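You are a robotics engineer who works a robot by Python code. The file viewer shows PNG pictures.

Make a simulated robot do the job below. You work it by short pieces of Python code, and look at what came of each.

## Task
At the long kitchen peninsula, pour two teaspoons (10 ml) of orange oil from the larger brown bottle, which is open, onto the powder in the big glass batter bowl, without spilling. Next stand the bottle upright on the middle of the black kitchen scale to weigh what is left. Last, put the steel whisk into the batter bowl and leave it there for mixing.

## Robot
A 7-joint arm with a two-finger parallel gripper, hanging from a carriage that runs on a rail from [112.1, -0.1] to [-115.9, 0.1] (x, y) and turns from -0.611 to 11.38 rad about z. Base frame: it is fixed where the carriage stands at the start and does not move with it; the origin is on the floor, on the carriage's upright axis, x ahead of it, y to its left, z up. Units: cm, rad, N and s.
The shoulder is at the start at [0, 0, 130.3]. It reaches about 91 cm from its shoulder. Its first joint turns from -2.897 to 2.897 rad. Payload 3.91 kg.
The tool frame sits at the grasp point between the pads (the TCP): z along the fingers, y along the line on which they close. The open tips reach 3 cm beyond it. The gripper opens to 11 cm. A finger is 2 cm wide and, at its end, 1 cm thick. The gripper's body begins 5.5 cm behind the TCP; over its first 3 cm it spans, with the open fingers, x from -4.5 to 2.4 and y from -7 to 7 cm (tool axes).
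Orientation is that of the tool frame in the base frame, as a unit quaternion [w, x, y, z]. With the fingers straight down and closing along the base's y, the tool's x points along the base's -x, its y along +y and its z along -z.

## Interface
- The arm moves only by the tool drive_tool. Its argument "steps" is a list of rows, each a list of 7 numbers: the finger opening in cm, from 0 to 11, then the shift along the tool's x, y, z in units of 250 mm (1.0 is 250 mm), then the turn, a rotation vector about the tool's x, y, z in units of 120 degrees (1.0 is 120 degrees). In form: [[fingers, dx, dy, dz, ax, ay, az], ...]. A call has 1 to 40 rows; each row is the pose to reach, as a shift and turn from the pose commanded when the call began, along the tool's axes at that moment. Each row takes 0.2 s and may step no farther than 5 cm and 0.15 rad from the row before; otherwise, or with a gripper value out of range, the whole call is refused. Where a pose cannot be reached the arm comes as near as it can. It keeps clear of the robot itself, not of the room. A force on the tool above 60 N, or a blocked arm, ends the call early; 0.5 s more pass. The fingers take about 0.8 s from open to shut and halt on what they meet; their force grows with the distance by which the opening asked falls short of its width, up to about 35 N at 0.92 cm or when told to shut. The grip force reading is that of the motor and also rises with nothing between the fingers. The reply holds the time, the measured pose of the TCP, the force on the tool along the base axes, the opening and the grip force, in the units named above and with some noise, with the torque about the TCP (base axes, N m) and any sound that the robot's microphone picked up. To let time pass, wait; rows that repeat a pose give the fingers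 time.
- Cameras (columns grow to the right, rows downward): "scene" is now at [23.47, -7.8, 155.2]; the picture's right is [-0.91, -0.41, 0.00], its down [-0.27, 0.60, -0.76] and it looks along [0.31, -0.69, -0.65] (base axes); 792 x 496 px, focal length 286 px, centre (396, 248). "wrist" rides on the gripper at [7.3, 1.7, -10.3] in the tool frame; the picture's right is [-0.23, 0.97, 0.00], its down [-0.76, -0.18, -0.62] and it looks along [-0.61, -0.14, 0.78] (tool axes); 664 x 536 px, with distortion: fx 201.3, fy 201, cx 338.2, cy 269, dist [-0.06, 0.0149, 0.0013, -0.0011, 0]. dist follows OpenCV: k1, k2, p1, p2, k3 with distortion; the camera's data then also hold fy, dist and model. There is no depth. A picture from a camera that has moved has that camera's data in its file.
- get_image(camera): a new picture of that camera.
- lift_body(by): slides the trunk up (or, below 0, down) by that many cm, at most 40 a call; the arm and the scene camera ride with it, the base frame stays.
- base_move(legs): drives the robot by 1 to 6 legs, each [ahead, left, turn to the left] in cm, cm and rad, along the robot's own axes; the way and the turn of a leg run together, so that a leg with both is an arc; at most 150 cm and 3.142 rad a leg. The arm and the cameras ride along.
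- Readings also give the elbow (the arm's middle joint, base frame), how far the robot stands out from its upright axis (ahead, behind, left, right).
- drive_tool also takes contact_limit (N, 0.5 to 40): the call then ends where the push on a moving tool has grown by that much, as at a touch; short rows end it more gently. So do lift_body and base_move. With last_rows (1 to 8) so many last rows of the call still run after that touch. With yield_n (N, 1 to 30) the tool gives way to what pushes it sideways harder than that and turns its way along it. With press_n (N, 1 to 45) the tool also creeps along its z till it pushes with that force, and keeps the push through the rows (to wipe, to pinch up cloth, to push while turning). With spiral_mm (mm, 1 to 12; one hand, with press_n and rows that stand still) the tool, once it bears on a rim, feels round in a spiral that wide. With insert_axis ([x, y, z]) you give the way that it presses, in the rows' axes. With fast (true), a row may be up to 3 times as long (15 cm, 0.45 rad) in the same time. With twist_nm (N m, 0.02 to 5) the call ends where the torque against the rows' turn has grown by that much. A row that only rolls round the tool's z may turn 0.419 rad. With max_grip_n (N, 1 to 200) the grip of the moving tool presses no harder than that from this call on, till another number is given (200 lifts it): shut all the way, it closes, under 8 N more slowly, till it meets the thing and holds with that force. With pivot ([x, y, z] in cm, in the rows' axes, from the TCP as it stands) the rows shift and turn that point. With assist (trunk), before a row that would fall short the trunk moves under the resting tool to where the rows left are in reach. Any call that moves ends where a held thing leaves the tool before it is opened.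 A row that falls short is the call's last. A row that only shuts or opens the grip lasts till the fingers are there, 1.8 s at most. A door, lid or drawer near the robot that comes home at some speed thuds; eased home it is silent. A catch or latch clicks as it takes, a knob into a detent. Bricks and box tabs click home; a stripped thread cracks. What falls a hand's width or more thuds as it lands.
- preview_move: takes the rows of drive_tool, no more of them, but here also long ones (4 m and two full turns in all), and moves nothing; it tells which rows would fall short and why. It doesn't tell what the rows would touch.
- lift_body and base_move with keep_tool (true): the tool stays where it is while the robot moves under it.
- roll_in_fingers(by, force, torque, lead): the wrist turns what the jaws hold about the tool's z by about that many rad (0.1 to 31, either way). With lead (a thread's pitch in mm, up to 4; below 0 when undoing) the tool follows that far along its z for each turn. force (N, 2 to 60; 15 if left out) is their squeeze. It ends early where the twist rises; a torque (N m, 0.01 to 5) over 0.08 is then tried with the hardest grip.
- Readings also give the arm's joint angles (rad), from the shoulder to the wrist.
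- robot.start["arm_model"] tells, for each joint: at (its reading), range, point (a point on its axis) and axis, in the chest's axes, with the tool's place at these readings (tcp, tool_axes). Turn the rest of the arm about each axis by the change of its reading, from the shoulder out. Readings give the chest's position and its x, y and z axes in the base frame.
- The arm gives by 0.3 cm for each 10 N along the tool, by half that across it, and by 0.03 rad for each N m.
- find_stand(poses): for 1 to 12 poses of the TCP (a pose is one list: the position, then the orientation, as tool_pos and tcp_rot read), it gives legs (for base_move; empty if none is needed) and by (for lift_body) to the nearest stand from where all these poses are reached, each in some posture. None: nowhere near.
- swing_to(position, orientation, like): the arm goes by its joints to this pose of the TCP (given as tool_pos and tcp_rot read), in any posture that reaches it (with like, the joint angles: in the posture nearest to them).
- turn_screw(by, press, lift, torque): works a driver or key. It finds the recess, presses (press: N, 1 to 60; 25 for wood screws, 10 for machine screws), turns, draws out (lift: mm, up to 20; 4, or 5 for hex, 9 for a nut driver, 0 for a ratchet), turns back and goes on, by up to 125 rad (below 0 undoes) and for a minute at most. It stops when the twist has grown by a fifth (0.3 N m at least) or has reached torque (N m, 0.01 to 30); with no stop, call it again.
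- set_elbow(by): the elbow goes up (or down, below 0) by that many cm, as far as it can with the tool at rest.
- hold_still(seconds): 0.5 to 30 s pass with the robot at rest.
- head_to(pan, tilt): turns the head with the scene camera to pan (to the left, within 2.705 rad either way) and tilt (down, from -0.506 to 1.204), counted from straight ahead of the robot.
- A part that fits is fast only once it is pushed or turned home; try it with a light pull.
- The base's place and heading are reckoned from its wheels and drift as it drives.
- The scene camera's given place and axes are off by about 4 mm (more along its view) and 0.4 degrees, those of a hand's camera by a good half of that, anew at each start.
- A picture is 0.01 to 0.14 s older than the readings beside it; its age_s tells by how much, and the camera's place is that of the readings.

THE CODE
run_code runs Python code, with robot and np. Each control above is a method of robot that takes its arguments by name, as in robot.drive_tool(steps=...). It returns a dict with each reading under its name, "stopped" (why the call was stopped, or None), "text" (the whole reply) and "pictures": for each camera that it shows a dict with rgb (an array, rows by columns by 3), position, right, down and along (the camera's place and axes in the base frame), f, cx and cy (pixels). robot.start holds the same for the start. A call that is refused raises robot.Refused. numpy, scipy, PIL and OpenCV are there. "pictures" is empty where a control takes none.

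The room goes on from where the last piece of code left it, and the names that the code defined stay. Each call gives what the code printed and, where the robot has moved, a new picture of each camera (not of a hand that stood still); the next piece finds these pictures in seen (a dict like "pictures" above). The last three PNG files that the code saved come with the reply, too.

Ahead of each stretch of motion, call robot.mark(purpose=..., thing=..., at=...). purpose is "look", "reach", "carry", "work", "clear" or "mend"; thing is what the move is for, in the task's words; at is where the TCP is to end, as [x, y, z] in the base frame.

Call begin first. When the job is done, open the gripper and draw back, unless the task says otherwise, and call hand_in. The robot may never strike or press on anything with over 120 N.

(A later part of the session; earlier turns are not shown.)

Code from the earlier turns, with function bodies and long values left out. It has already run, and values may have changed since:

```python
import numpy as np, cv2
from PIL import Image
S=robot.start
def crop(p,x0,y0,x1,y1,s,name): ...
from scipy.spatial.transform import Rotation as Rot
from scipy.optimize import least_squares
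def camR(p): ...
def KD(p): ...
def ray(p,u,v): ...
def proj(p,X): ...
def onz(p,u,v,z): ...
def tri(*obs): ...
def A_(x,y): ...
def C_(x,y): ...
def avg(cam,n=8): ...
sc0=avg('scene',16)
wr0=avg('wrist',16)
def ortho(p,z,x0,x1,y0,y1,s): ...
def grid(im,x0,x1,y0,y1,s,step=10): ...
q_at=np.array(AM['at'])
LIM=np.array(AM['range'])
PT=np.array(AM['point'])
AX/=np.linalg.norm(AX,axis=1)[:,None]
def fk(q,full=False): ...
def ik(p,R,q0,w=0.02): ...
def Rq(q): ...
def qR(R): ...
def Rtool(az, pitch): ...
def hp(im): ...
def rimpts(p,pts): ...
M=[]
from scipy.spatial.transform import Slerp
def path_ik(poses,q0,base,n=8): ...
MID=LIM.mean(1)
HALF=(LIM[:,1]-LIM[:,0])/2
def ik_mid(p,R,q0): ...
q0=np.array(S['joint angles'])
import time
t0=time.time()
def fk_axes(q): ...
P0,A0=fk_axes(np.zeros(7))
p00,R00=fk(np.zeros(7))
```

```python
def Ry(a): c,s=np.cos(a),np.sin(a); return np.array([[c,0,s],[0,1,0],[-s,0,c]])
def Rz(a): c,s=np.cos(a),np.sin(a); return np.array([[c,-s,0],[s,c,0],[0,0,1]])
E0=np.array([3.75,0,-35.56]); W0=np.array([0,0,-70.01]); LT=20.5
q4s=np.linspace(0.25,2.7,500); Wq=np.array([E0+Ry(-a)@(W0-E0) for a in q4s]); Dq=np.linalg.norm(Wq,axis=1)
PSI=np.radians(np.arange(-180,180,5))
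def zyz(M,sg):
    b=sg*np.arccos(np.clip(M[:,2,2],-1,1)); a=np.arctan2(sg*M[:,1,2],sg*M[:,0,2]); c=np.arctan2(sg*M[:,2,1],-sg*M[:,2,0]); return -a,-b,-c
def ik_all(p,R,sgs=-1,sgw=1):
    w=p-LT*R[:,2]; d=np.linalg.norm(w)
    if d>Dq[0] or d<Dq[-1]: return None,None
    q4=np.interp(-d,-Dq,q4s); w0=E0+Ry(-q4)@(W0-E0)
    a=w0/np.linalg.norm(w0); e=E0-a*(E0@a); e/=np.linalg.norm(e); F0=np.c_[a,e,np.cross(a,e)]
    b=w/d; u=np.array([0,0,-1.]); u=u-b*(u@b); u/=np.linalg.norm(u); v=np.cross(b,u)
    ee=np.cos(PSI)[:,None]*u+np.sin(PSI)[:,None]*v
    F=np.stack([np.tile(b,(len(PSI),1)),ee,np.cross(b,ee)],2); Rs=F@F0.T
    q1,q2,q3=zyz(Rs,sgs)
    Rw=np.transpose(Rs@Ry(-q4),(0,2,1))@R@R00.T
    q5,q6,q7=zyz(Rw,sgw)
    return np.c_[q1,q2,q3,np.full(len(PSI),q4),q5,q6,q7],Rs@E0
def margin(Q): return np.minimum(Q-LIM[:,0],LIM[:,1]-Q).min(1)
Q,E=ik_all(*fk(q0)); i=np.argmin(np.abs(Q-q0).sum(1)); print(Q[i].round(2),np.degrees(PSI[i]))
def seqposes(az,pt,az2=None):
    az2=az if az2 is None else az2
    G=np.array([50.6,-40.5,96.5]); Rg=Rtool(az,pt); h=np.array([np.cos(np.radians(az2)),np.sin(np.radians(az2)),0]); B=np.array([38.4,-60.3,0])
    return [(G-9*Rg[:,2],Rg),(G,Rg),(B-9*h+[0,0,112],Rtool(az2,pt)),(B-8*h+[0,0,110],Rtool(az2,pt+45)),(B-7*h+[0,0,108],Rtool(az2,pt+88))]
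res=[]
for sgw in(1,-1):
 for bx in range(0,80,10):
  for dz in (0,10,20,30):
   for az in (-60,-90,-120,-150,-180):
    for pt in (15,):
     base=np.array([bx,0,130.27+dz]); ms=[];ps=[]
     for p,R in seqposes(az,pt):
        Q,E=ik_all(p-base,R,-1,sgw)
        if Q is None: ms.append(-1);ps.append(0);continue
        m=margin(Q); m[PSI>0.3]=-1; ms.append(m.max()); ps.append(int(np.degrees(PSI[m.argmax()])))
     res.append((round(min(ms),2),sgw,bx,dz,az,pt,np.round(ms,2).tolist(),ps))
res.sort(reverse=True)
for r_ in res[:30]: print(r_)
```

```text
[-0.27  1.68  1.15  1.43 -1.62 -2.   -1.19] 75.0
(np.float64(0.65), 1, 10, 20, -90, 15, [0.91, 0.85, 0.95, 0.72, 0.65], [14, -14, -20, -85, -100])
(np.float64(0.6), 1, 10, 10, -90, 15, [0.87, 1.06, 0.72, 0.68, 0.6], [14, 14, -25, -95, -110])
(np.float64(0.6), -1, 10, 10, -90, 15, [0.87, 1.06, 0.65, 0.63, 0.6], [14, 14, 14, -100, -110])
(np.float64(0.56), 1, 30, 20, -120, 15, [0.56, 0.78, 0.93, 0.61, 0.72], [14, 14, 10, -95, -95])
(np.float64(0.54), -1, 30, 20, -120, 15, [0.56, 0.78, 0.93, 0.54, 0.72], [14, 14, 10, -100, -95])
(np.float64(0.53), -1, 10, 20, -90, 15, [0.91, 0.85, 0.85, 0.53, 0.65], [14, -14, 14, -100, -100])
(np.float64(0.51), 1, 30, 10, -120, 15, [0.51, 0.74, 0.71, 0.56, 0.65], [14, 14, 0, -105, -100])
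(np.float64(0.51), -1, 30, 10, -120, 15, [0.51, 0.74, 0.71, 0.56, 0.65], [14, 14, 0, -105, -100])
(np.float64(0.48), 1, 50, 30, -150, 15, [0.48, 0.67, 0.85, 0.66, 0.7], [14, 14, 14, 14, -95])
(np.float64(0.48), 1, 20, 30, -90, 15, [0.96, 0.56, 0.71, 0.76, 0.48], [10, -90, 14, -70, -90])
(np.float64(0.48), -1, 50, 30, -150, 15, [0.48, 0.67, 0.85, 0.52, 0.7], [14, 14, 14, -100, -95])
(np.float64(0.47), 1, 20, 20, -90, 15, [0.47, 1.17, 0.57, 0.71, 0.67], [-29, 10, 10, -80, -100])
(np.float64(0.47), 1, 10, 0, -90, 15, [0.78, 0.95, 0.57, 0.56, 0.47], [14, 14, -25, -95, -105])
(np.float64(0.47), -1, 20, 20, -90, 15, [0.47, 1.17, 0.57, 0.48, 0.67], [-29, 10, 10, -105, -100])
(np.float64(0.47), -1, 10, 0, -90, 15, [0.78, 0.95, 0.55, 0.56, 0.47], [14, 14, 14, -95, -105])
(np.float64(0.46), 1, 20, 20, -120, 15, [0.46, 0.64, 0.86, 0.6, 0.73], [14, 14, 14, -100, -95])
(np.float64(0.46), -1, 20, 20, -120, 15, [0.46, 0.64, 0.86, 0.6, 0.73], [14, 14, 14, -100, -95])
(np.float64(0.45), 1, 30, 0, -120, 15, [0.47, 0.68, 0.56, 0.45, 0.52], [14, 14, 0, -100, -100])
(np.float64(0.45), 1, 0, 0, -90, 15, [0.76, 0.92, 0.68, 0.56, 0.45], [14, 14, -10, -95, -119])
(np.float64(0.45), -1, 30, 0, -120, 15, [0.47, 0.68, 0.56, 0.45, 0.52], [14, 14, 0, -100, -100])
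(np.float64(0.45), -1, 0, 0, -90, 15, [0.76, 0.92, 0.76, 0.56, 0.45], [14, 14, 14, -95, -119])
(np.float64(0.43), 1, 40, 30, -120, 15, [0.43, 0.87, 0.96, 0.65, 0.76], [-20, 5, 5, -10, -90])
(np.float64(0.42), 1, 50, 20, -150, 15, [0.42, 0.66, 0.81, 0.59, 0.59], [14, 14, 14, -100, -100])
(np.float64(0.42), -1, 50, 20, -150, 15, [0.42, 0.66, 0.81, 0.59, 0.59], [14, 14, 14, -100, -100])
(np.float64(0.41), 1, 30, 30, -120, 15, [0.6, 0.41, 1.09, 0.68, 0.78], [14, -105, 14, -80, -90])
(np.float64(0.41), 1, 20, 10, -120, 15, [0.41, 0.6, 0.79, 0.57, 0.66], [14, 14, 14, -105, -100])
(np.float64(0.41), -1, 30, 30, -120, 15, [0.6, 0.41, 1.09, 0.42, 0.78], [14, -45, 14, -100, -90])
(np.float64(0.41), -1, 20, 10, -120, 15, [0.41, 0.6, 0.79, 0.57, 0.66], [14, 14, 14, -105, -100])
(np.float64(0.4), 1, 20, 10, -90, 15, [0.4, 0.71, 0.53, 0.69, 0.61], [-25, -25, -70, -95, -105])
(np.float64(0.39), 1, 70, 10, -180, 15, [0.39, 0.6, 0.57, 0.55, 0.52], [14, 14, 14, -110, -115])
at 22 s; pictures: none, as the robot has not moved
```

```python
def interp(poses,step=4,ang=0.15):
    out=[poses[0]]
    for (p0,R0),(p1,R1) in zip(poses[:-1],poses[1:]):
        n=int(max(1,np.ceil(np.linalg.norm(p1-p0)/step),np.ceil(Rot.from_matrix(R1@R0.T).magnitude()/ang)))
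        sl=Slerp([0,1],Rot.from_matrix([R0,R1]))
        out+=[(p0+(p1-p0)*t,sl(t).as_matrix()) for t in np.linspace(0,1,n+1)[1:]]
    return out
def dp(path,base,qs,skip=4,dmax=0.6):
    prevQ=np.array([qs]); val=np.array([9.]); hist=[]
    for k,(p,R) in enumerate(path[1:]):
        Qs=[]
        for sg in(-1,1):
            Q,E=ik_all(p-base,R,-1,sg)
            if Q is None: return -1,None
            Qs.append(Q)
        Q=np.vstack(Qs); m=margin(Q)
        if k<skip: m=np.where(m>-0.02,9,m)
        D=np.abs(Q[:,None]-prevQ[None]).max(2)
        V=np.where(D<dmax,np.minimum(val[None],m[:,None])-0.002*D,-9); j=V.argmax(1); val=V.max(1); hist.append((Q,j)); prevQ=Q
    i=val.argmax(); best=val[i]; qsq=[]
    for Q,j in hist[::-1]: qsq.append(Q[i]); i=j[i]
    return best,np.array(qsq[::-1])
res=[]
Pst=np.array(S['tool_pos']); Rst=Rq(S['tcp_rot'])
t0=time.time()
for bx in range(0,80,10):
  for dz in (0,10,20):
   for az in (-75,-90,-105,-120,-135,-150,-180):
     base=np.array([bx,0,130.27+dz]); path=interp([(Pst+[bx,0,dz],Rst)]+seqposes(az,15))
     b,qq=dp(path,base,q0)
     res.append((round(float(b),2),bx,dz,az,None if qq is None else qq[-1].round(2).tolist()))
res.sort(key=lambda r:-r[0]); print(time.time()-t0)
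for r_ in res[:30]: print(r_)
```

```text
22.310649156570435
(0.63, 10, 20, -90, [1.47, 1.32, -1.85, 0.71, 1.78, -1.35, -2.35])
(0.48, 20, 20, -105, [1.78, 1.14, -1.51, 1.0, 1.37, -1.5, -2.09])
(0.47, 10, 10, -90, [1.59, 1.44, -1.73, 0.95, 1.74, -1.5, -2.22])
(0.42, 0, 0, -75, [1.24, 1.68, -2.09, 0.58, 2.19, -1.59, -2.58])
(0.42, 30, 0, -150, [0.78, 1.75, 1.88, 1.31, -1.7, -1.52, -2.58])
(0.42, 30, 10, -150, [0.87, 1.69, 2.12, 1.24, -1.75, -1.29, -2.58])
(0.42, 30, 20, -150, [0.92, 1.47, 2.12, 1.07, -1.61, -1.23, -2.55])
(0.4, 10, 20, -105, [1.42, 1.07, -1.09, 0.67, 1.09, -1.57, -2.15])
(0.39, 10, 10, -120, [0.73, 1.61, 2.12, 0.89, -1.85, -1.37, -2.6])
(0.39, 20, 10, -135, [0.68, 1.4, 1.67, 1.13, -1.35, -1.6, -2.62])
(0.39, 50, 10, -180, [1.22, 1.68, 2.12, 1.19, -1.73, -1.27, -2.37])
(0.39, 60, 20, -180, [1.49, 1.39, 2.02, 0.83, -1.57, -1.28, -2.38])
(0.38, 20, 0, -135, [0.7, 1.78, 1.96, 1.2, -1.8, -1.49, -2.62])
(0.38, 50, 0, -180, [1.15, 1.79, 1.95, 1.26, -1.74, -1.44, -2.36])
(0.38, 70, 10, -180, [1.71, 1.57, 2.12, 0.72, -1.84, -1.38, -2.4])
(0.37, 10, 0, -120, [0.68, 1.77, 2.06, 0.98, -1.91, -1.49, -2.61])
(0.37, 60, 10, -180, [1.44, 1.65, 2.12, 1.04, -1.78, -1.31, -2.43])
(0.36, 0, 0, -105, [0.78, 1.63, 2.0, 0.45, -1.85, -1.63, -2.5])
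(0.36, 10, 0, -135, [0.7, 1.76, 2.06, 0.93, -1.86, -1.46, -2.33])
(0.36, 30, 20, -120, [1.99, 0.99, -1.32, 1.13, 1.16, -1.62, -1.96])
(0.36, 40, 0, -180, [0.97, 1.79, 1.95, 1.3, -1.71, -1.41, -2.22])
(0.36, 40, 20, -150, [0.97, 1.08, 1.47, 1.13, -0.98, -1.65, -2.63])
(0.36, 70, 0, -180, [1.68, 1.77, 2.15, 0.83, -1.97, -1.47, -2.41])
(0.35, 20, 0, -150, [0.71, 1.77, 1.96, 1.17, -1.75, -1.46, -2.35])
(0.35, 60, 0, -180, [1.4, 1.8, 2.05, 1.12, -1.85, -1.44, -2.42])
(0.34, 10, 0, -90, [1.62, 1.54, -1.59, 1.04, 1.74, -1.67, -2.15])
(0.34, 60, 20, -150, [2.31, 0.97, -1.07, 0.92, 1.01, -1.65, -2.06])
(0.32, 0, 0, -90, [1.25, 1.54, -1.58, 0.53, 1.73, -1.69, -2.28])
(0.31, 20, 20, -120, [1.67, 0.92, -0.99, 0.98, 0.94, -1.67, -1.94])
(0.31, 30, 20, -135, [0.83, 1.04, 1.39, 1.11, -0.92, -1.69, -2.69])
at 22 s; pictures: none, as the robot has not moved
```

```python
def greedy(path,base,qs):
    q=np.array(qs); out=[]
    for p,R in path[1:]:
        Qs=[ik_all(p-base,R,-1,sg)[0] for sg in(-1,1)]
        if Qs[0] is None: return None
        Q=np.vstack(Qs); m=margin(Q); c=((Q-q)**2).sum(1)+np.where(m<0,5-20*m,0); q=Q[c.argmin()]; out.append(q)
    return np.array(out)
PSI=np.radians(np.arange(-180,180,1.0))
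for bx,dz,az,az2 in[(30,0,-150,-150),(30,10,-150,-150),(30,0,-120,-150),(30,10,-120,-150),(30,15,-135,-150),(20,10,-120,-140),(20,10,-135,-135),(30,20,-135,-150),(40,15,-135,-165),(25,15,-130,-150)]:
    base=np.array([bx,0,130.27+dz]); sp=seqposes(az,15,az2); path=interp([(Pst+[bx,0,dz],Rst)]+sp,3,0.1)
    qq=greedy(path,base,q0); m=margin(qq)
    ig=int(np.argmin([np.linalg.norm(p-sp[1][0]) for p,R in path[1:]]))
    print(bx,dz,az,az2,'min',m[4:].min().round(2),'maxstep',np.abs(np.diff(qq,axis=0)).max().round(2))
    print('   grasp',qq[ig].round(2),(fk(qq[ig],True)[2][3]+base).round(0),' pour',qq[-1].round(2),(fk(qq[-1],True)[2][3]+base).round(0))
```

```text
30 0 -150 -150 min 0.07 maxstep 0.07
   grasp [-0.19  0.66  1.37  1.5  -1.94 -1.46 -1.67] [ 53.   1. 103.]  pour [ 0.76  1.62  1.71  1.31 -1.54 -1.65 -2.59] [ 53. -27. 132.]
30 10 -150 -150 min 0.11 maxstep 0.09
   grasp [-0.08  0.57  1.31  1.2  -1.88 -1.49 -1.41] [ 50.  -2. 111.]  pour [ 0.78  1.43  1.72  1.24 -1.35 -1.58 -2.57] [ 52. -27. 135.]
30 0 -120 -150 min 0.14 maxstep 0.22
   grasp [-0.73  0.32  1.63  1.86 -1.51 -1.21 -1.96] [41.  5. 96.]  pour [ 0.75  1.58  1.65  1.31 -1.48 -1.69 -2.58] [ 53. -27. 130.]
30 10 -120 -150 min 0.17 maxstep 0.23
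   grasp [-0.77  0.26  1.69  1.59 -1.55 -1.19 -1.67] [ 39.   3. 106.]  pour [ 0.78  1.44  1.73  1.24 -1.37 -1.57 -2.58] [ 52. -27. 135.]
30 15 -135 -150 min 0.12 maxstep 0.09
   grasp [-0.26  0.44  1.4   1.23 -1.81 -1.29 -1.39] [ 46.   0. 113.]  pour [ 0.8   1.36  1.76  1.17 -1.31 -1.51 -2.56] [ 51. -27. 137.]
20 10 -120 -140 min 0.15 maxstep 0.08
   grasp [-0.3   0.48  1.27  1.29 -1.8  -1.19 -1.54] [ 38.   2. 109.]  pour [ 0.69  1.43  1.72  1.12 -1.38 -1.56 -2.53] [ 45. -25. 135.]
20 10 -135 -135 min 0.13 maxstep 0.11
   grasp [-0.06  0.63  1.18  1.03 -1.93 -1.41 -1.38] [ 42.  -2. 112.]  pour [ 0.68  1.39  1.65  1.13 -1.32 -1.62 -2.61] [ 45. -25. 133.]
30 20 -135 -150 min 0.1 maxstep 0.12
   grasp [-0.07  0.43  1.25  0.99 -1.83 -1.31 -1.22] [ 46.  -2. 118.]  pour [ 0.84  1.24  1.71  1.07 -1.2  -1.48 -2.51] [ 50. -27. 138.]
40 15 -135 -165 min 0.1 maxstep 0.34
   grasp [-0.79  0.22  1.87  1.49 -1.55 -1.28 -1.5 ] [ 47.   2. 110.]  pour [ 0.96  1.37  1.77  1.19 -1.3  -1.49 -2.48] [ 57. -30. 137.]
25 15 -130 -150 min 0.13 maxstep 0.1
   grasp [-0.18  0.47  1.28  1.12 -1.84 -1.29 -1.36] [ 43.  -0. 114.]  pour [ 0.76  1.36  1.76  1.11 -1.31 -1.48 -2.45] [ 48. -26. 137.]
at 22 s; pictures: none, as the robot has not moved
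```

```python
PSI=np.radians(np.arange(-180,180,3.0))
robot.mark(purpose='reach',thing='larger brown bottle of orange oil',at=[50.6,-40.5,96.5])
r=robot.base_move(legs=[[30,0,0]]); print(r['text']); last=r
sc1=avg('scene',8); wr1=avg('wrist',8)
Image.fromarray(grid(ortho(sc1,91,-30,120,-110,-25,9),-30,120,-110,-25,9)).save('a.png')
Image.fromarray(grid(ortho(wr1,91,40,120,-90,-30,14),40,120,-90,-30,14)).save('b.png')
u,v=proj(sc1,[50.6,-40.5,97])[0].astype(int); crop(sc1,u-25,v-30,u+25,v+30,16,'c.png'); print(u,v)
```

```text
clock: 24.2
tool_pos: [80.66, -21.8, 129.49]
tcp_rot: [0.0, 0.001, 1.0, 0.001]
force: [0.5, 1.4, 0.4]
torque: [-0.03, 0.01, -0.04]
width: 10.99
grasp_force: 0.1
joint angles: [-0.264, 1.669, 1.141, 1.428, -1.613, -2.011, -1.194]
elbow: [65.74, 5.91, 135.24]
trunk travel left (down, up): [-22.5, 35.5]
robot x, y, heading: [30.74, 0.35, -0.003]
stands out: [54.8, 9.4, 13.8, 28.6]
chest position: [30.84, 0.02, 130.13]
chest axes: [[1.0, -0.0033, 0.0], [0.0033, 1.0, 0.0], [0.0, 0.0, 1.0]]
head pan, tilt: [-1.152, 0.712]
475 370
at 24 s; pictures: scene, wrist, a.png, b.png, c.png
```

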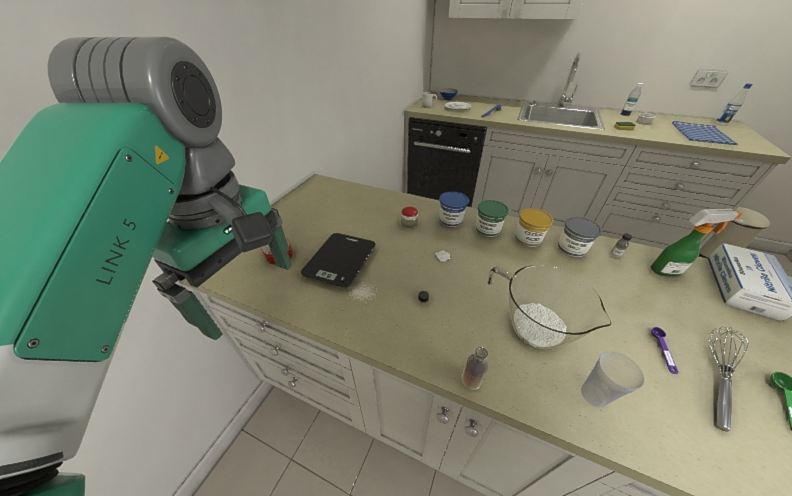

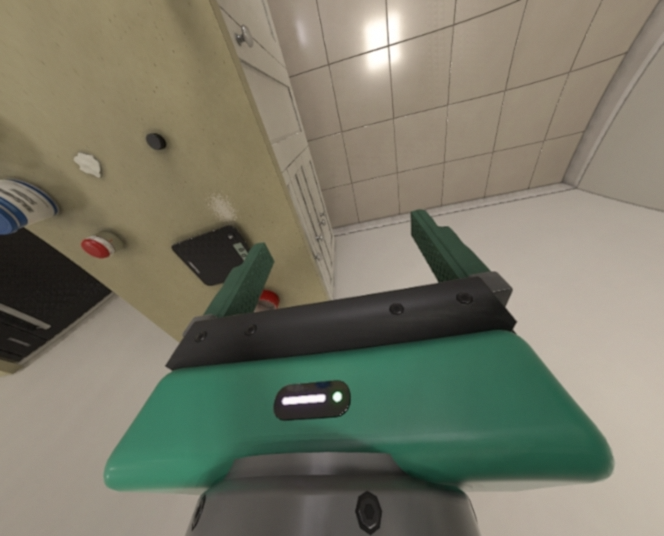

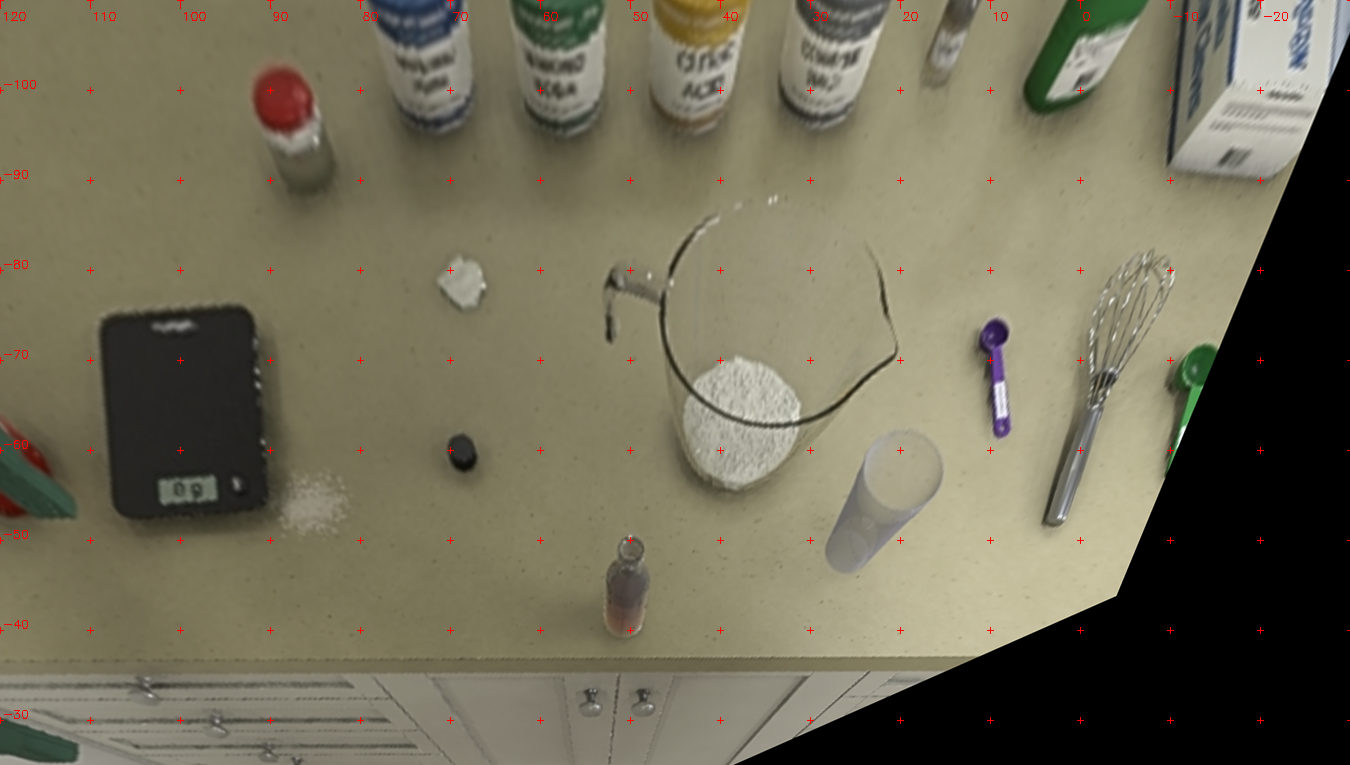

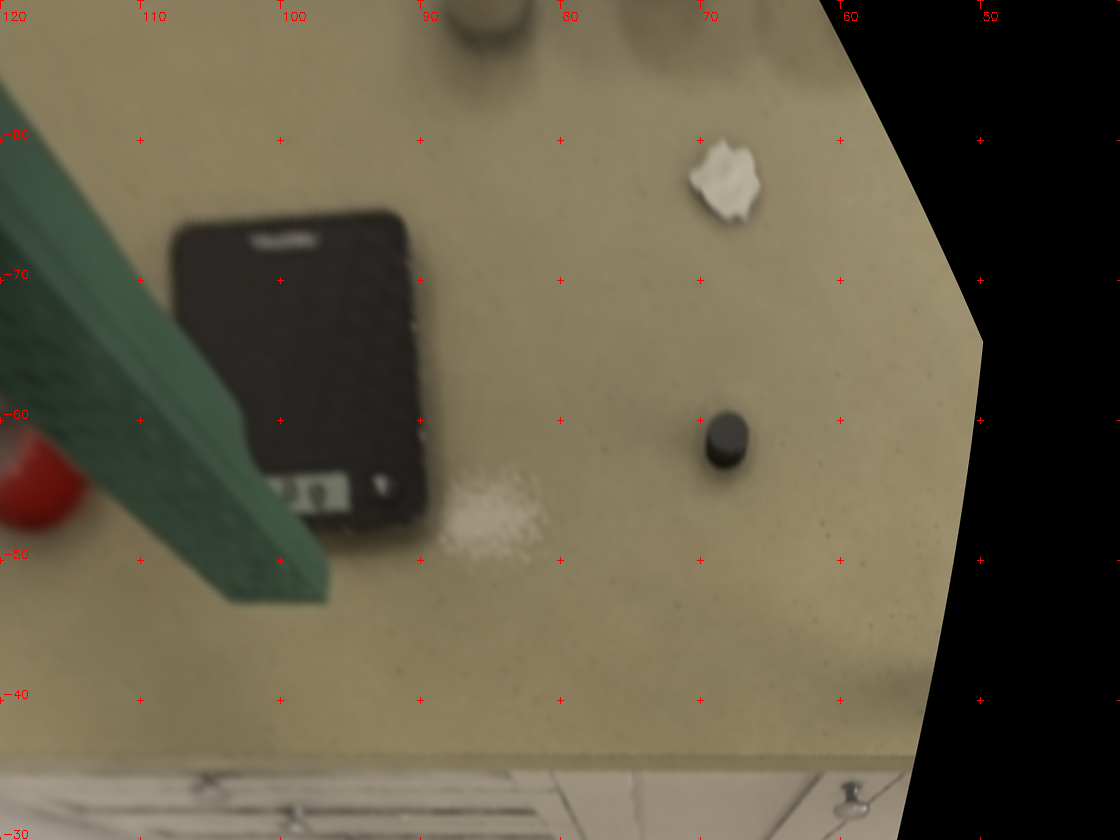

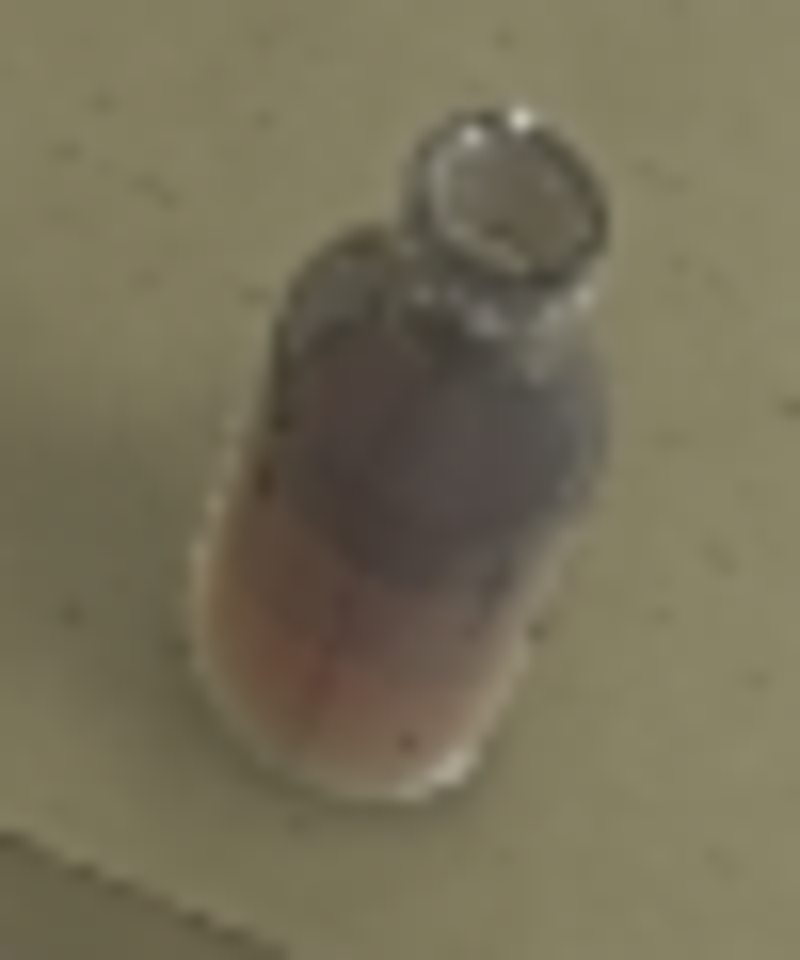

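```python
def px(x0,y0,s,x,y): return (x0+x/s-0.5,y0+y/s-0.5)
print('mouth',tri((sc0,*px(325,285,16,343,275)),(sc1,*px(450,340,16,508,200))))
print('mouth w',onz(wr0,*px(222,160,16,303,625),103.5))
def via(p,x,y): return (p,*proj(p,[x,y,91])[0])
def o9(p,u,v): return via(p,120-u/9,-110+v/9)
print('stain',tri(o9(sc0,310,520),o9(sc1,313,515)))
print('scale btn',tri(o9(sc0,231,487),o9(sc1,238,485)))
print('spoon hole',tri(o9(sc0,998,431),o9(sc1,1002,429)))
print('whisk end',tri(o9(sc0,1050,520),o9(sc1,1054,518)))
print('whisk neck',tri(o9(sc0,1091,385),o9(sc1,1103,385)))
print('whisk tip',tri(o9(sc0,1124,256),o9(sc1,1157,254)))
print('powder',tri(o9(sc0,728,424),o9(sc1,741,423)))
print('spout',tri(o9(sc0,820,352),o9(sc1,897,351)))
for box in [(55,64,-56,-40),(72,82,-50,-38),(10,22,-48,-38),(55,66,-70,-58),(74,86,-72,-58)]:
    out=[]
    for z in(90,91,92):
        a=hp(ortho(sc0,z,box[0]-2,box[1]+2,box[2]-2,box[3]+2,14)); b=hp(ortho(sc1,z,*box,14))
        m=cv2.matchTemplate(np.clip(a,-3,3),np.clip(b,-3,3),cv2.TM_CCOEFF_NORMED); _,mx,_,l=cv2.minMaxLoc(m)
        out.append((z,round(mx,2),round(-(l[0]-28)/14,2),round((l[1]-28)/14,2)))
    print(box,out)
def mj(t): return t**3*(10-15*t+6*t*t)
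def torows(poses,grips,p0,R0):
    rows=[]
    for (p,R),g in zip(poses,grips):
        rows.append([float(g)]+(R0.T@(p-p0)/25).tolist()+(Rot.from_matrix(R0.T@R).as_rotvec()/np.radians(120)).tolist())
    return rows
def cur(r): return np.array(r['tool_pos'],float),Rq(r['tcp_rot'])
def bez(ctrl,t):
    c=[np.array(x,float) for x in ctrl]
    while len(c)>1: c=[a+(b-a)*t for a,b in zip(c[:-1],c[1:])]
    return c[0]
def ease(t,a=0.25):
    v=1/(1-a)
    return np.where(t<a,v*t*t/(2*a),np.where(t>1-a,1-v*(1-t)**2/(2*a),v*(t-a/2)))
def curve(ctrl,R0,R1,n,tr=(0,1)):
    sl=Slerp([0,1],Rot.from_matrix([R0,R1])); T=np.linspace(0,1,n+1)[1:]
    return [(bez(ctrl,float(ease(t))),sl(float(np.clip(ease(np.clip((t-tr[0])/(tr[1]-tr[0]),0,1)),0,1))).as_matrix()) for t in T]
def chk(poses,p0,R0):
    P=[(p0,R0)]+poses
    print('n',len(poses),'max step',max(np.linalg.norm(a[0]-b[0]) for a,b in zip(P[:-1],P[1:])).round(2),max(Rot.from_matrix(a[1]@b[1].T).magnitude() for a,b in zip(P[:-1],P[1:])).round(3))
p0,R0=cur(last)
AZ=-135; PIT=15
Rg=Rtool(AZ,PIT); G=np.array([50.6,-40.6,96.3]); Ppre=G-9*Rg[:,2]
poses=curve([p0,Ppre-12*Rg[:,2]+[0,0,4],Ppre],R0,Rg,18); chk(poses,p0,R0)
rows=torows(poses,np.linspace(11,8,18),p0,R0)
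print(robot.preview_move(steps=rows)['text'])
sp=seqposes(AZ,PIT,-150)
print(robot.preview_move(steps=torows([poses[8],poses[13]]+sp,[8]*7,p0,R0))['text'])
```

```text
mouth (array([ 50.79, -41.07, 103.21]), [0.1, 0.1])
mouth w [ 50.53617588 -39.99696432 103.5       ]
stain (array([ 84.64, -51.75,  92.08]), [0.22, 0.22])
scale btn (array([ 92.45, -54.69,  92.76]), [0.09, 0.09])
spoon hole (array([  9.29, -61.53,  91.82]), [0.08, 0.08])
whisk end (array([  3.57, -51.78,  91.81]), [0.09, 0.09])
whisk neck (array([ -0.19, -64.76,  93.67]), [0.0, 0.0])
whisk tip (array([ -1.95, -73.98,  97.69]), [0.07, 0.07])
powder (array([ 38.42, -60.48,  93.88]), [0.04, 0.04])
spout (array([ 27.72, -57.28, 104.91]), [0.04, 0.04])
(55, 64, -56, -40) [(90, 0.37, 0.5, 0.14), (91, 0.37, 0.0, 0.14), (92, 0.38, -0.43, 0.14)]
(72, 82, -50, -38) [(90, 0.75, 0.43, 0.21), (91, 0.75, -0.07, 0.21), (92, 0.75, -0.57, 0.21)]
(10, 22, -48, -38) [(90, 0.78, 0.64, 0.14), (91, 0.86, 0.14, 0.14), (92, 0.86, -0.29, 0.21)]
(55, 66, -70, -58) [(90, 0.66, 0.57, 0.21), (91, 0.69, 0.07, 0.21), (92, 0.71, -0.43, 0.21)]
(74, 86, -72, -58) [(90, 0.53, 0.5, 0.21), (91, 0.59, 0.0, 0.21), (92, 0.59, -0.5, 0.21)]
Traceback (most recent call last):
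  File "code13", line 45, in <module>
    poses=curve([p0,Ppre-12*Rg[:,2]+[0,0,4],Ppre],R0,Rg,18); chk(poses,p0,R0)
                                                             ~~~^^^^^^^^^^^^^
  File "code13", line 41, in chk
    print('n',len(poses),'max step',max(np.linalg.norm(a[0]-b[0]) for a,b in zip(P[:-1],P[1:])).round(2),max(Rot.from_matrix(a[1]@b[1].T).magnitude() for a,b in zip(P[:-1],P[1:])).round(3))
                                                                                                         ^^^^^^^^^^^^^^^^^^^^^^^^^^^^^^^^^^^^^^^^^^^^^^^^^^^^^^^^^^^^^^^^^^^^^^^^^^^^^^^^
AttributeError: 'float' object has no attribute 'round'
at 24 s; pictures: none, as the robot has not moved
```

```python
def chk(poses,p0,R0):
    P=[(p0,R0)]+poses
    print('n',len(poses),'max step %.2f %.3f'%(max(np.linalg.norm(a[0]-b[0]) for a,b in zip(P[:-1],P[1:])),max(Rot.from_matrix(a[1]@b[1].T).magnitude() for a,b in zip(P[:-1],P[1:]))))
poses=curve([p0,Ppre-12*Rg[:,2]+[0,0,4],Ppre],R0,Rg,18); chk(poses,p0,R0)
rows=torows(poses,np.linspace(11,8,18),p0,R0)
print(robot.preview_move(steps=rows)['text'])
sp=seqposes(AZ,PIT,-150)
print(robot.preview_move(steps=torows([poses[8],poses[13]]+sp,[8]*7,p0,R0))['text'])
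print(Ppre)
```

```text
n 18 max step 3.74 0.111
every row is in reach
every row is in reach
[ 56.74711432 -34.45288568  98.62937141]
at 24 s; pictures: scene, wrist
```

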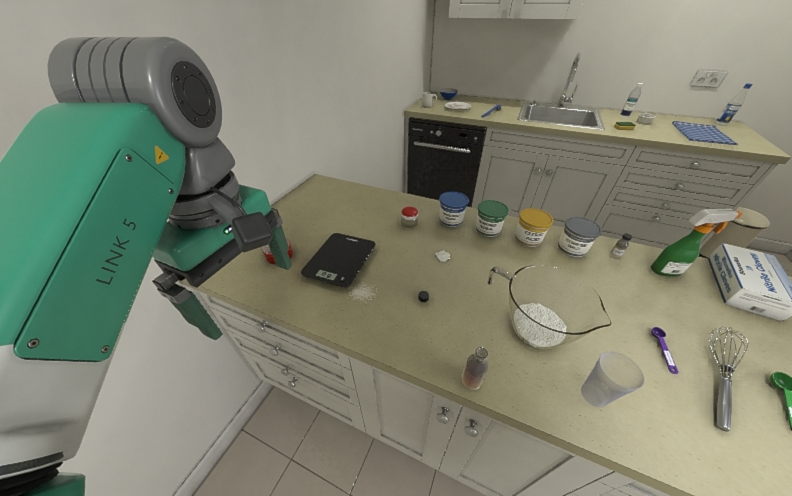

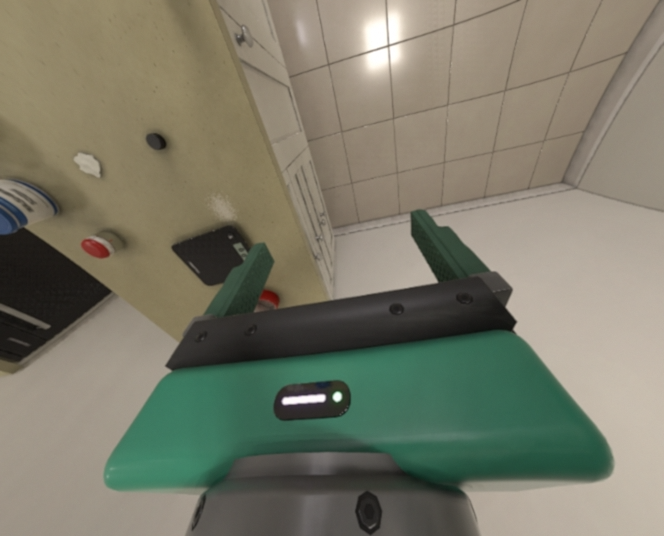

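```python
robot.mark(purpose='reach',thing='larger brown bottle of orange oil',at=G.tolist())
r=robot.drive_tool(steps=rows); print(r['text']); last=r; CMD=poses[-1]
wr2=avg('wrist',16); sc2=avg('scene',4)
u,v=proj(wr2,[50.6,-40.5,98])[0].astype(int); print(u,v); crop(wr2,u-70,v-85,u+70,v+75,7,'a.png')
```

```text
clock: 28.1
tool_pos: [56.57, -34.56, 98.61]
tcp_rot: [-0.563, -0.302, 0.733, -0.233]
force: [-0.2, 0.9, -0.3]
torque: [0.01, 0.02, -0.01]
width: 8.01
grasp_force: 0.1
joint angles: [-0.552, 0.817, 1.662, 1.696, -2.098, -1.203, -1.695]
elbow: [54.92, 10.3, 105.71]
joints allow a turn about the tool's z of: [4.712, -1.745]
trunk travel left (down, up): [-22.5, 35.5]
robot x, y, heading: [30.7, 0.18, -0.004]
stands out: [46.0, 10.0, 17.6, 40.2]
chest position: [30.98, -0.01, 130.41]
chest axes: [[1.0, -0.0033, -0.0001], [0.0033, 1.0, -0.0001], [0.0001, 0.0001, 1.0]]
head pan, tilt: [-1.152, 0.712]
334 191
at 28 s; pictures: scene, wrist, a.png
```

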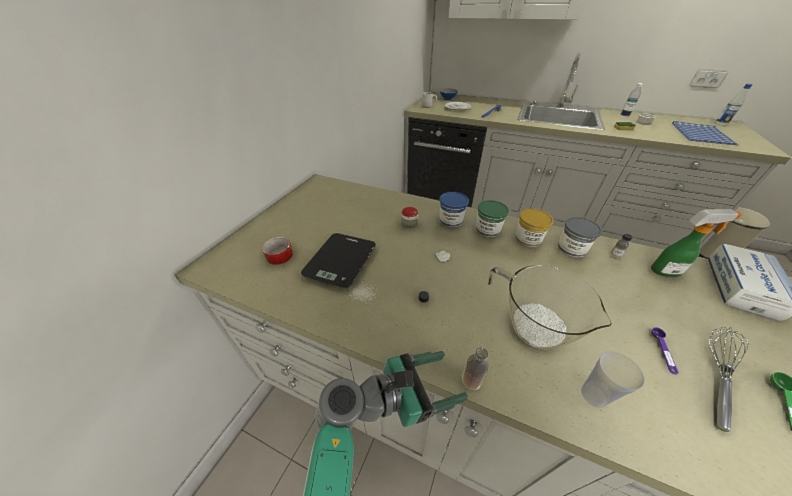

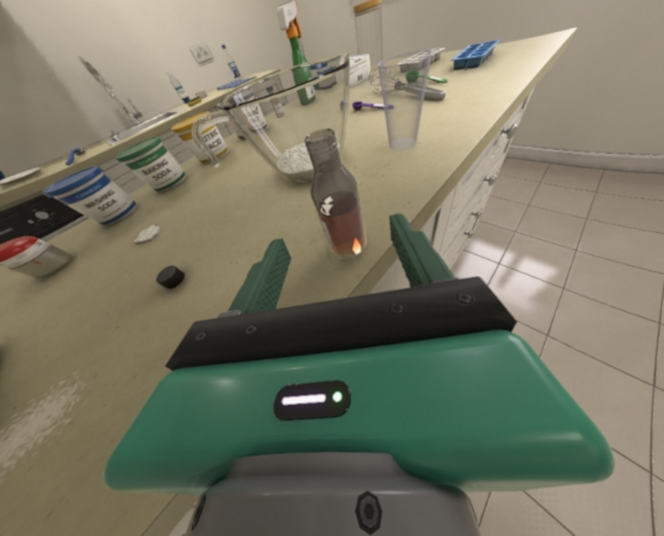

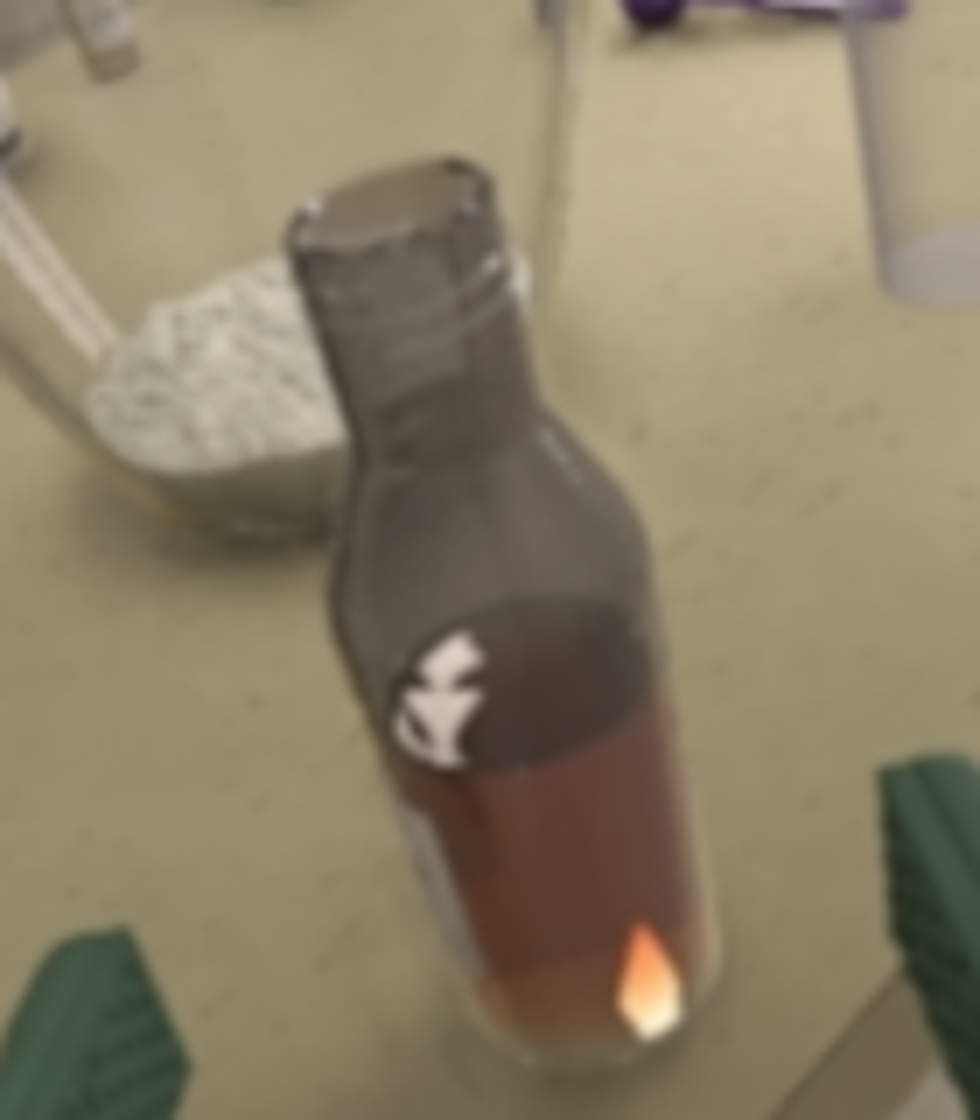

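```python
X0,Y0=334-70,191-85
def W2(x,y): return (wr2,*px(X0,Y0,7,x,y))
print('mouth w0,w2',tri((wr0,*px(222,160,16,303,625)),W2(390,205)))
print('mouth all',tri((sc0,*px(325,285,16,343,275)),(sc1,*px(450,340,16,508,200)),(wr0,*px(222,160,16,303,625)),W2(390,205)))
def sideview(p,c,s=60,w=4,z0=88,z1=105):
    d=np.r_[c[:2]-p['position'][:2],0]; d/=np.linalg.norm(d); rt=np.cross(d,[0,0,1])
    A,Z=np.meshgrid(np.arange(-w,w,1/s),np.arange(z1,z0,-1/s)); P=np.r_[c[:2],0]+A[...,None]*rt+Z[...,None]*np.array([0,0,1.])
    uv=proj(p,P.reshape(-1,3)).reshape(A.shape+(2,)).astype(np.float32); im=cv2.remap(p['rgb'],uv[...,0],uv[...,1],cv2.INTER_CUBIC)
    im=np.clip(im.astype(float)*1.4,0,255).astype(np.uint8)
    for z in range(int(z0)+1,int(z1)):
        v=int((z1-z)*s); cv2.putText(im,str(z),(0,v),0,0.4,(255,0,0),1)
        for a in range(-w+1,w): cv2.drawMarker(im,(int((a+w)*s),v),(0,0,255),0,5)
    return im
c=np.array([50.6,-40.6])
Image.fromarray(np.hstack([sideview(wr2,c),sideview(sc1,c),sideview(sc0,c)])).save('a.png'); print(wr2['position'])
```

```text
mouth w0,w2 (array([ 50.66, -40.3 , 102.97]), [0.01, 0.01])
mouth all (array([ 50.68, -40.72, 103.09]), [0.27, 0.47, 0.43, 0.34])
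[ 61.25 -27.48 108.31]
at 28 s; pictures: a.png
```

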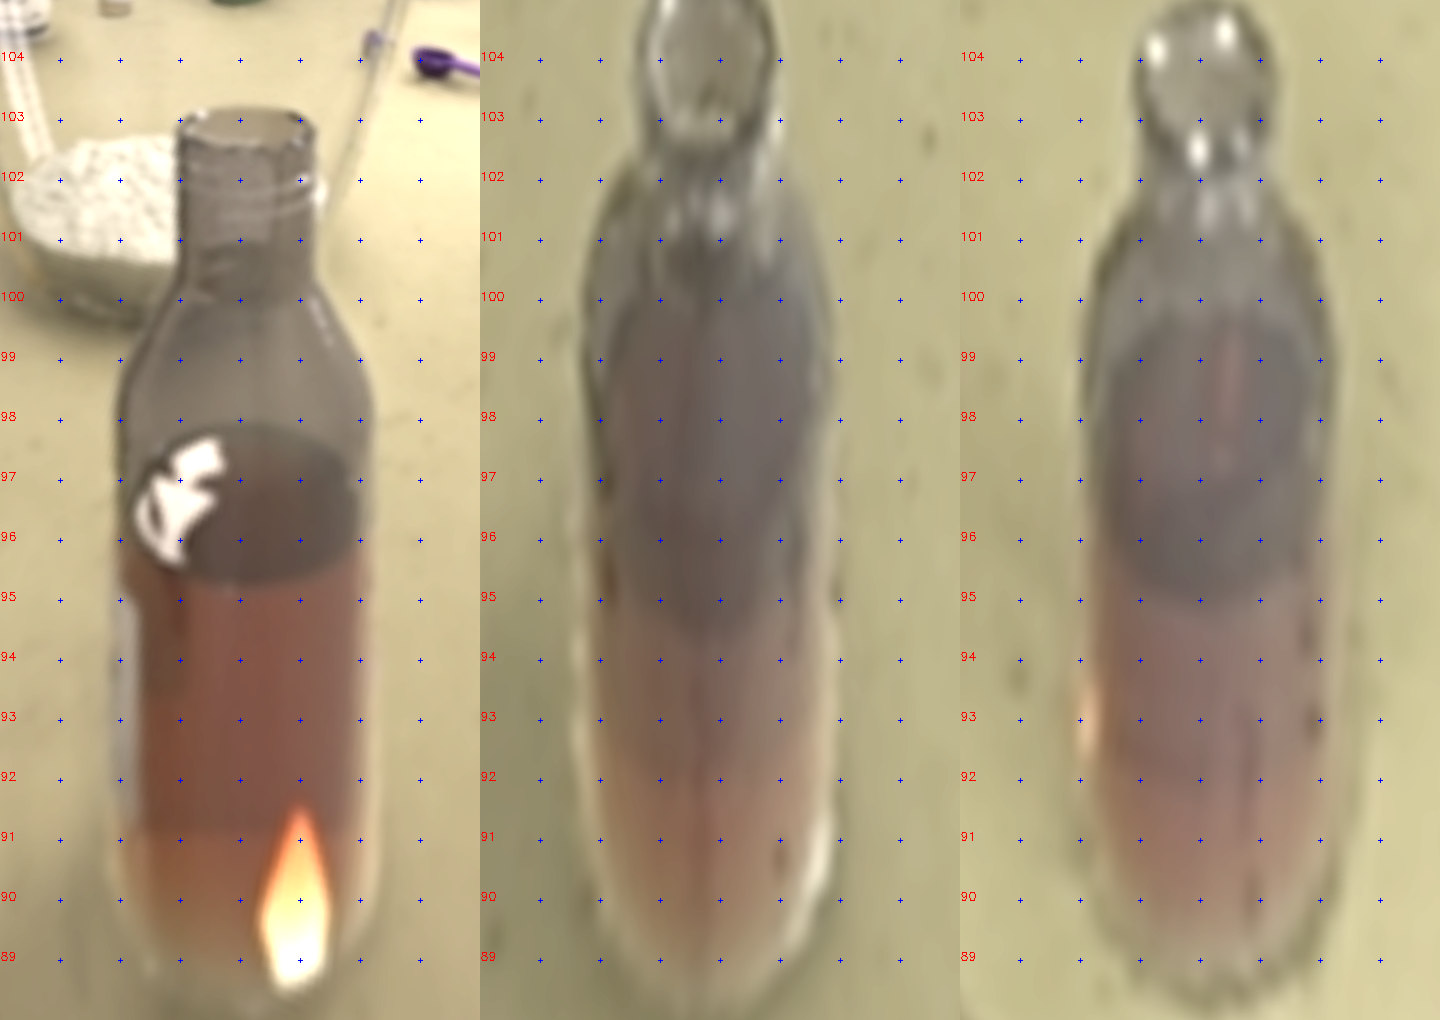

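```python
def run(poses,grips,**kw):
    global CMD,last
    if np.isscalar(grips): grips=[grips]*len(poses)
    rows=torows(poses,grips,*CMD)
    r=robot.drive_tool(steps=rows,**kw); last=r
    if r['stopped']: print('STOPPED',r['stopped']); CMD=cur(r)
    else: CMD=poses[-1]
    return r
def brief(r):
    p,R=cur(r); print('t',r['clock'],'pos',p,'az %.2f pitch %.2f'%(np.degrees(np.arctan2(R[1,1],R[0,1]))+90,np.degrees(np.arctan2(-R[2,2],R[2,0]))),'F',r['force'],'w',r['width'],'gf',r['grasp_force'],'q',r['joint angles'],{k:r[k] for k in r if 'sound' in k or 'heard' in k})
G=np.array([50.66,-40.42,95.6])
robot.mark(purpose='reach',thing='larger brown bottle of orange oil',at=G.tolist())
poses=curve([CMD[0],G],Rg,Rg,7)
r=run(poses+[poses[-1]],[8,8,7.6,7.2,6.8,6.4,6.0,0],max_grip_n=30); print(r['text']); brief(r)
wr3=avg('wrist',16)
u,v=proj(wr3,G+[0,0,3])[0].astype(int); print(u,v); crop(wr3,u-100,v-130,u+100,v+100,5,'a.png')
Image.fromarray(sideview(wr3,G)).save('b.png')
```

```text
clock: 30.8
tool_pos: [50.65, -40.45, 95.78]
tcp_rot: [-0.564, -0.3, 0.733, -0.233]
force: [0.8, -0.2, -1.1]
torque: [-0.04, 0.03, 0.01]
width: 4.18
grasp_force: 28.4
joint angles: [-0.428, 0.742, 1.707, 1.695, -2.007, -1.051, -1.719]
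elbow: [53.97, 6.47, 104.07]
joints allow a turn about the tool's z of: [4.712, -1.745]
trunk travel left (down, up): [-22.5, 35.5]
robot x, y, heading: [30.7, 0.18, -0.004]
stands out: [40.2, 9.9, 12.9, 44.8]
chest position: [30.99, -0.0, 130.39]
chest axes: [[1.0, -0.0033, 0.0], [0.0033, 1.0, 0.0], [0.0, 0.0, 1.0]]
head pan, tilt: [-1.152, 0.712]
t 30.8 pos [ 50.65 -40.45  95.78] az 224.66 pitch 14.77 F [0.8, -0.2, -1.1] w 4.18 gf 28.4 q [-0.428, 0.742, 1.707, 1.695, -2.007, -1.051, -1.719] {}
325 228
at 31 s; pictures: scene, wrist, a.png, b.png
```

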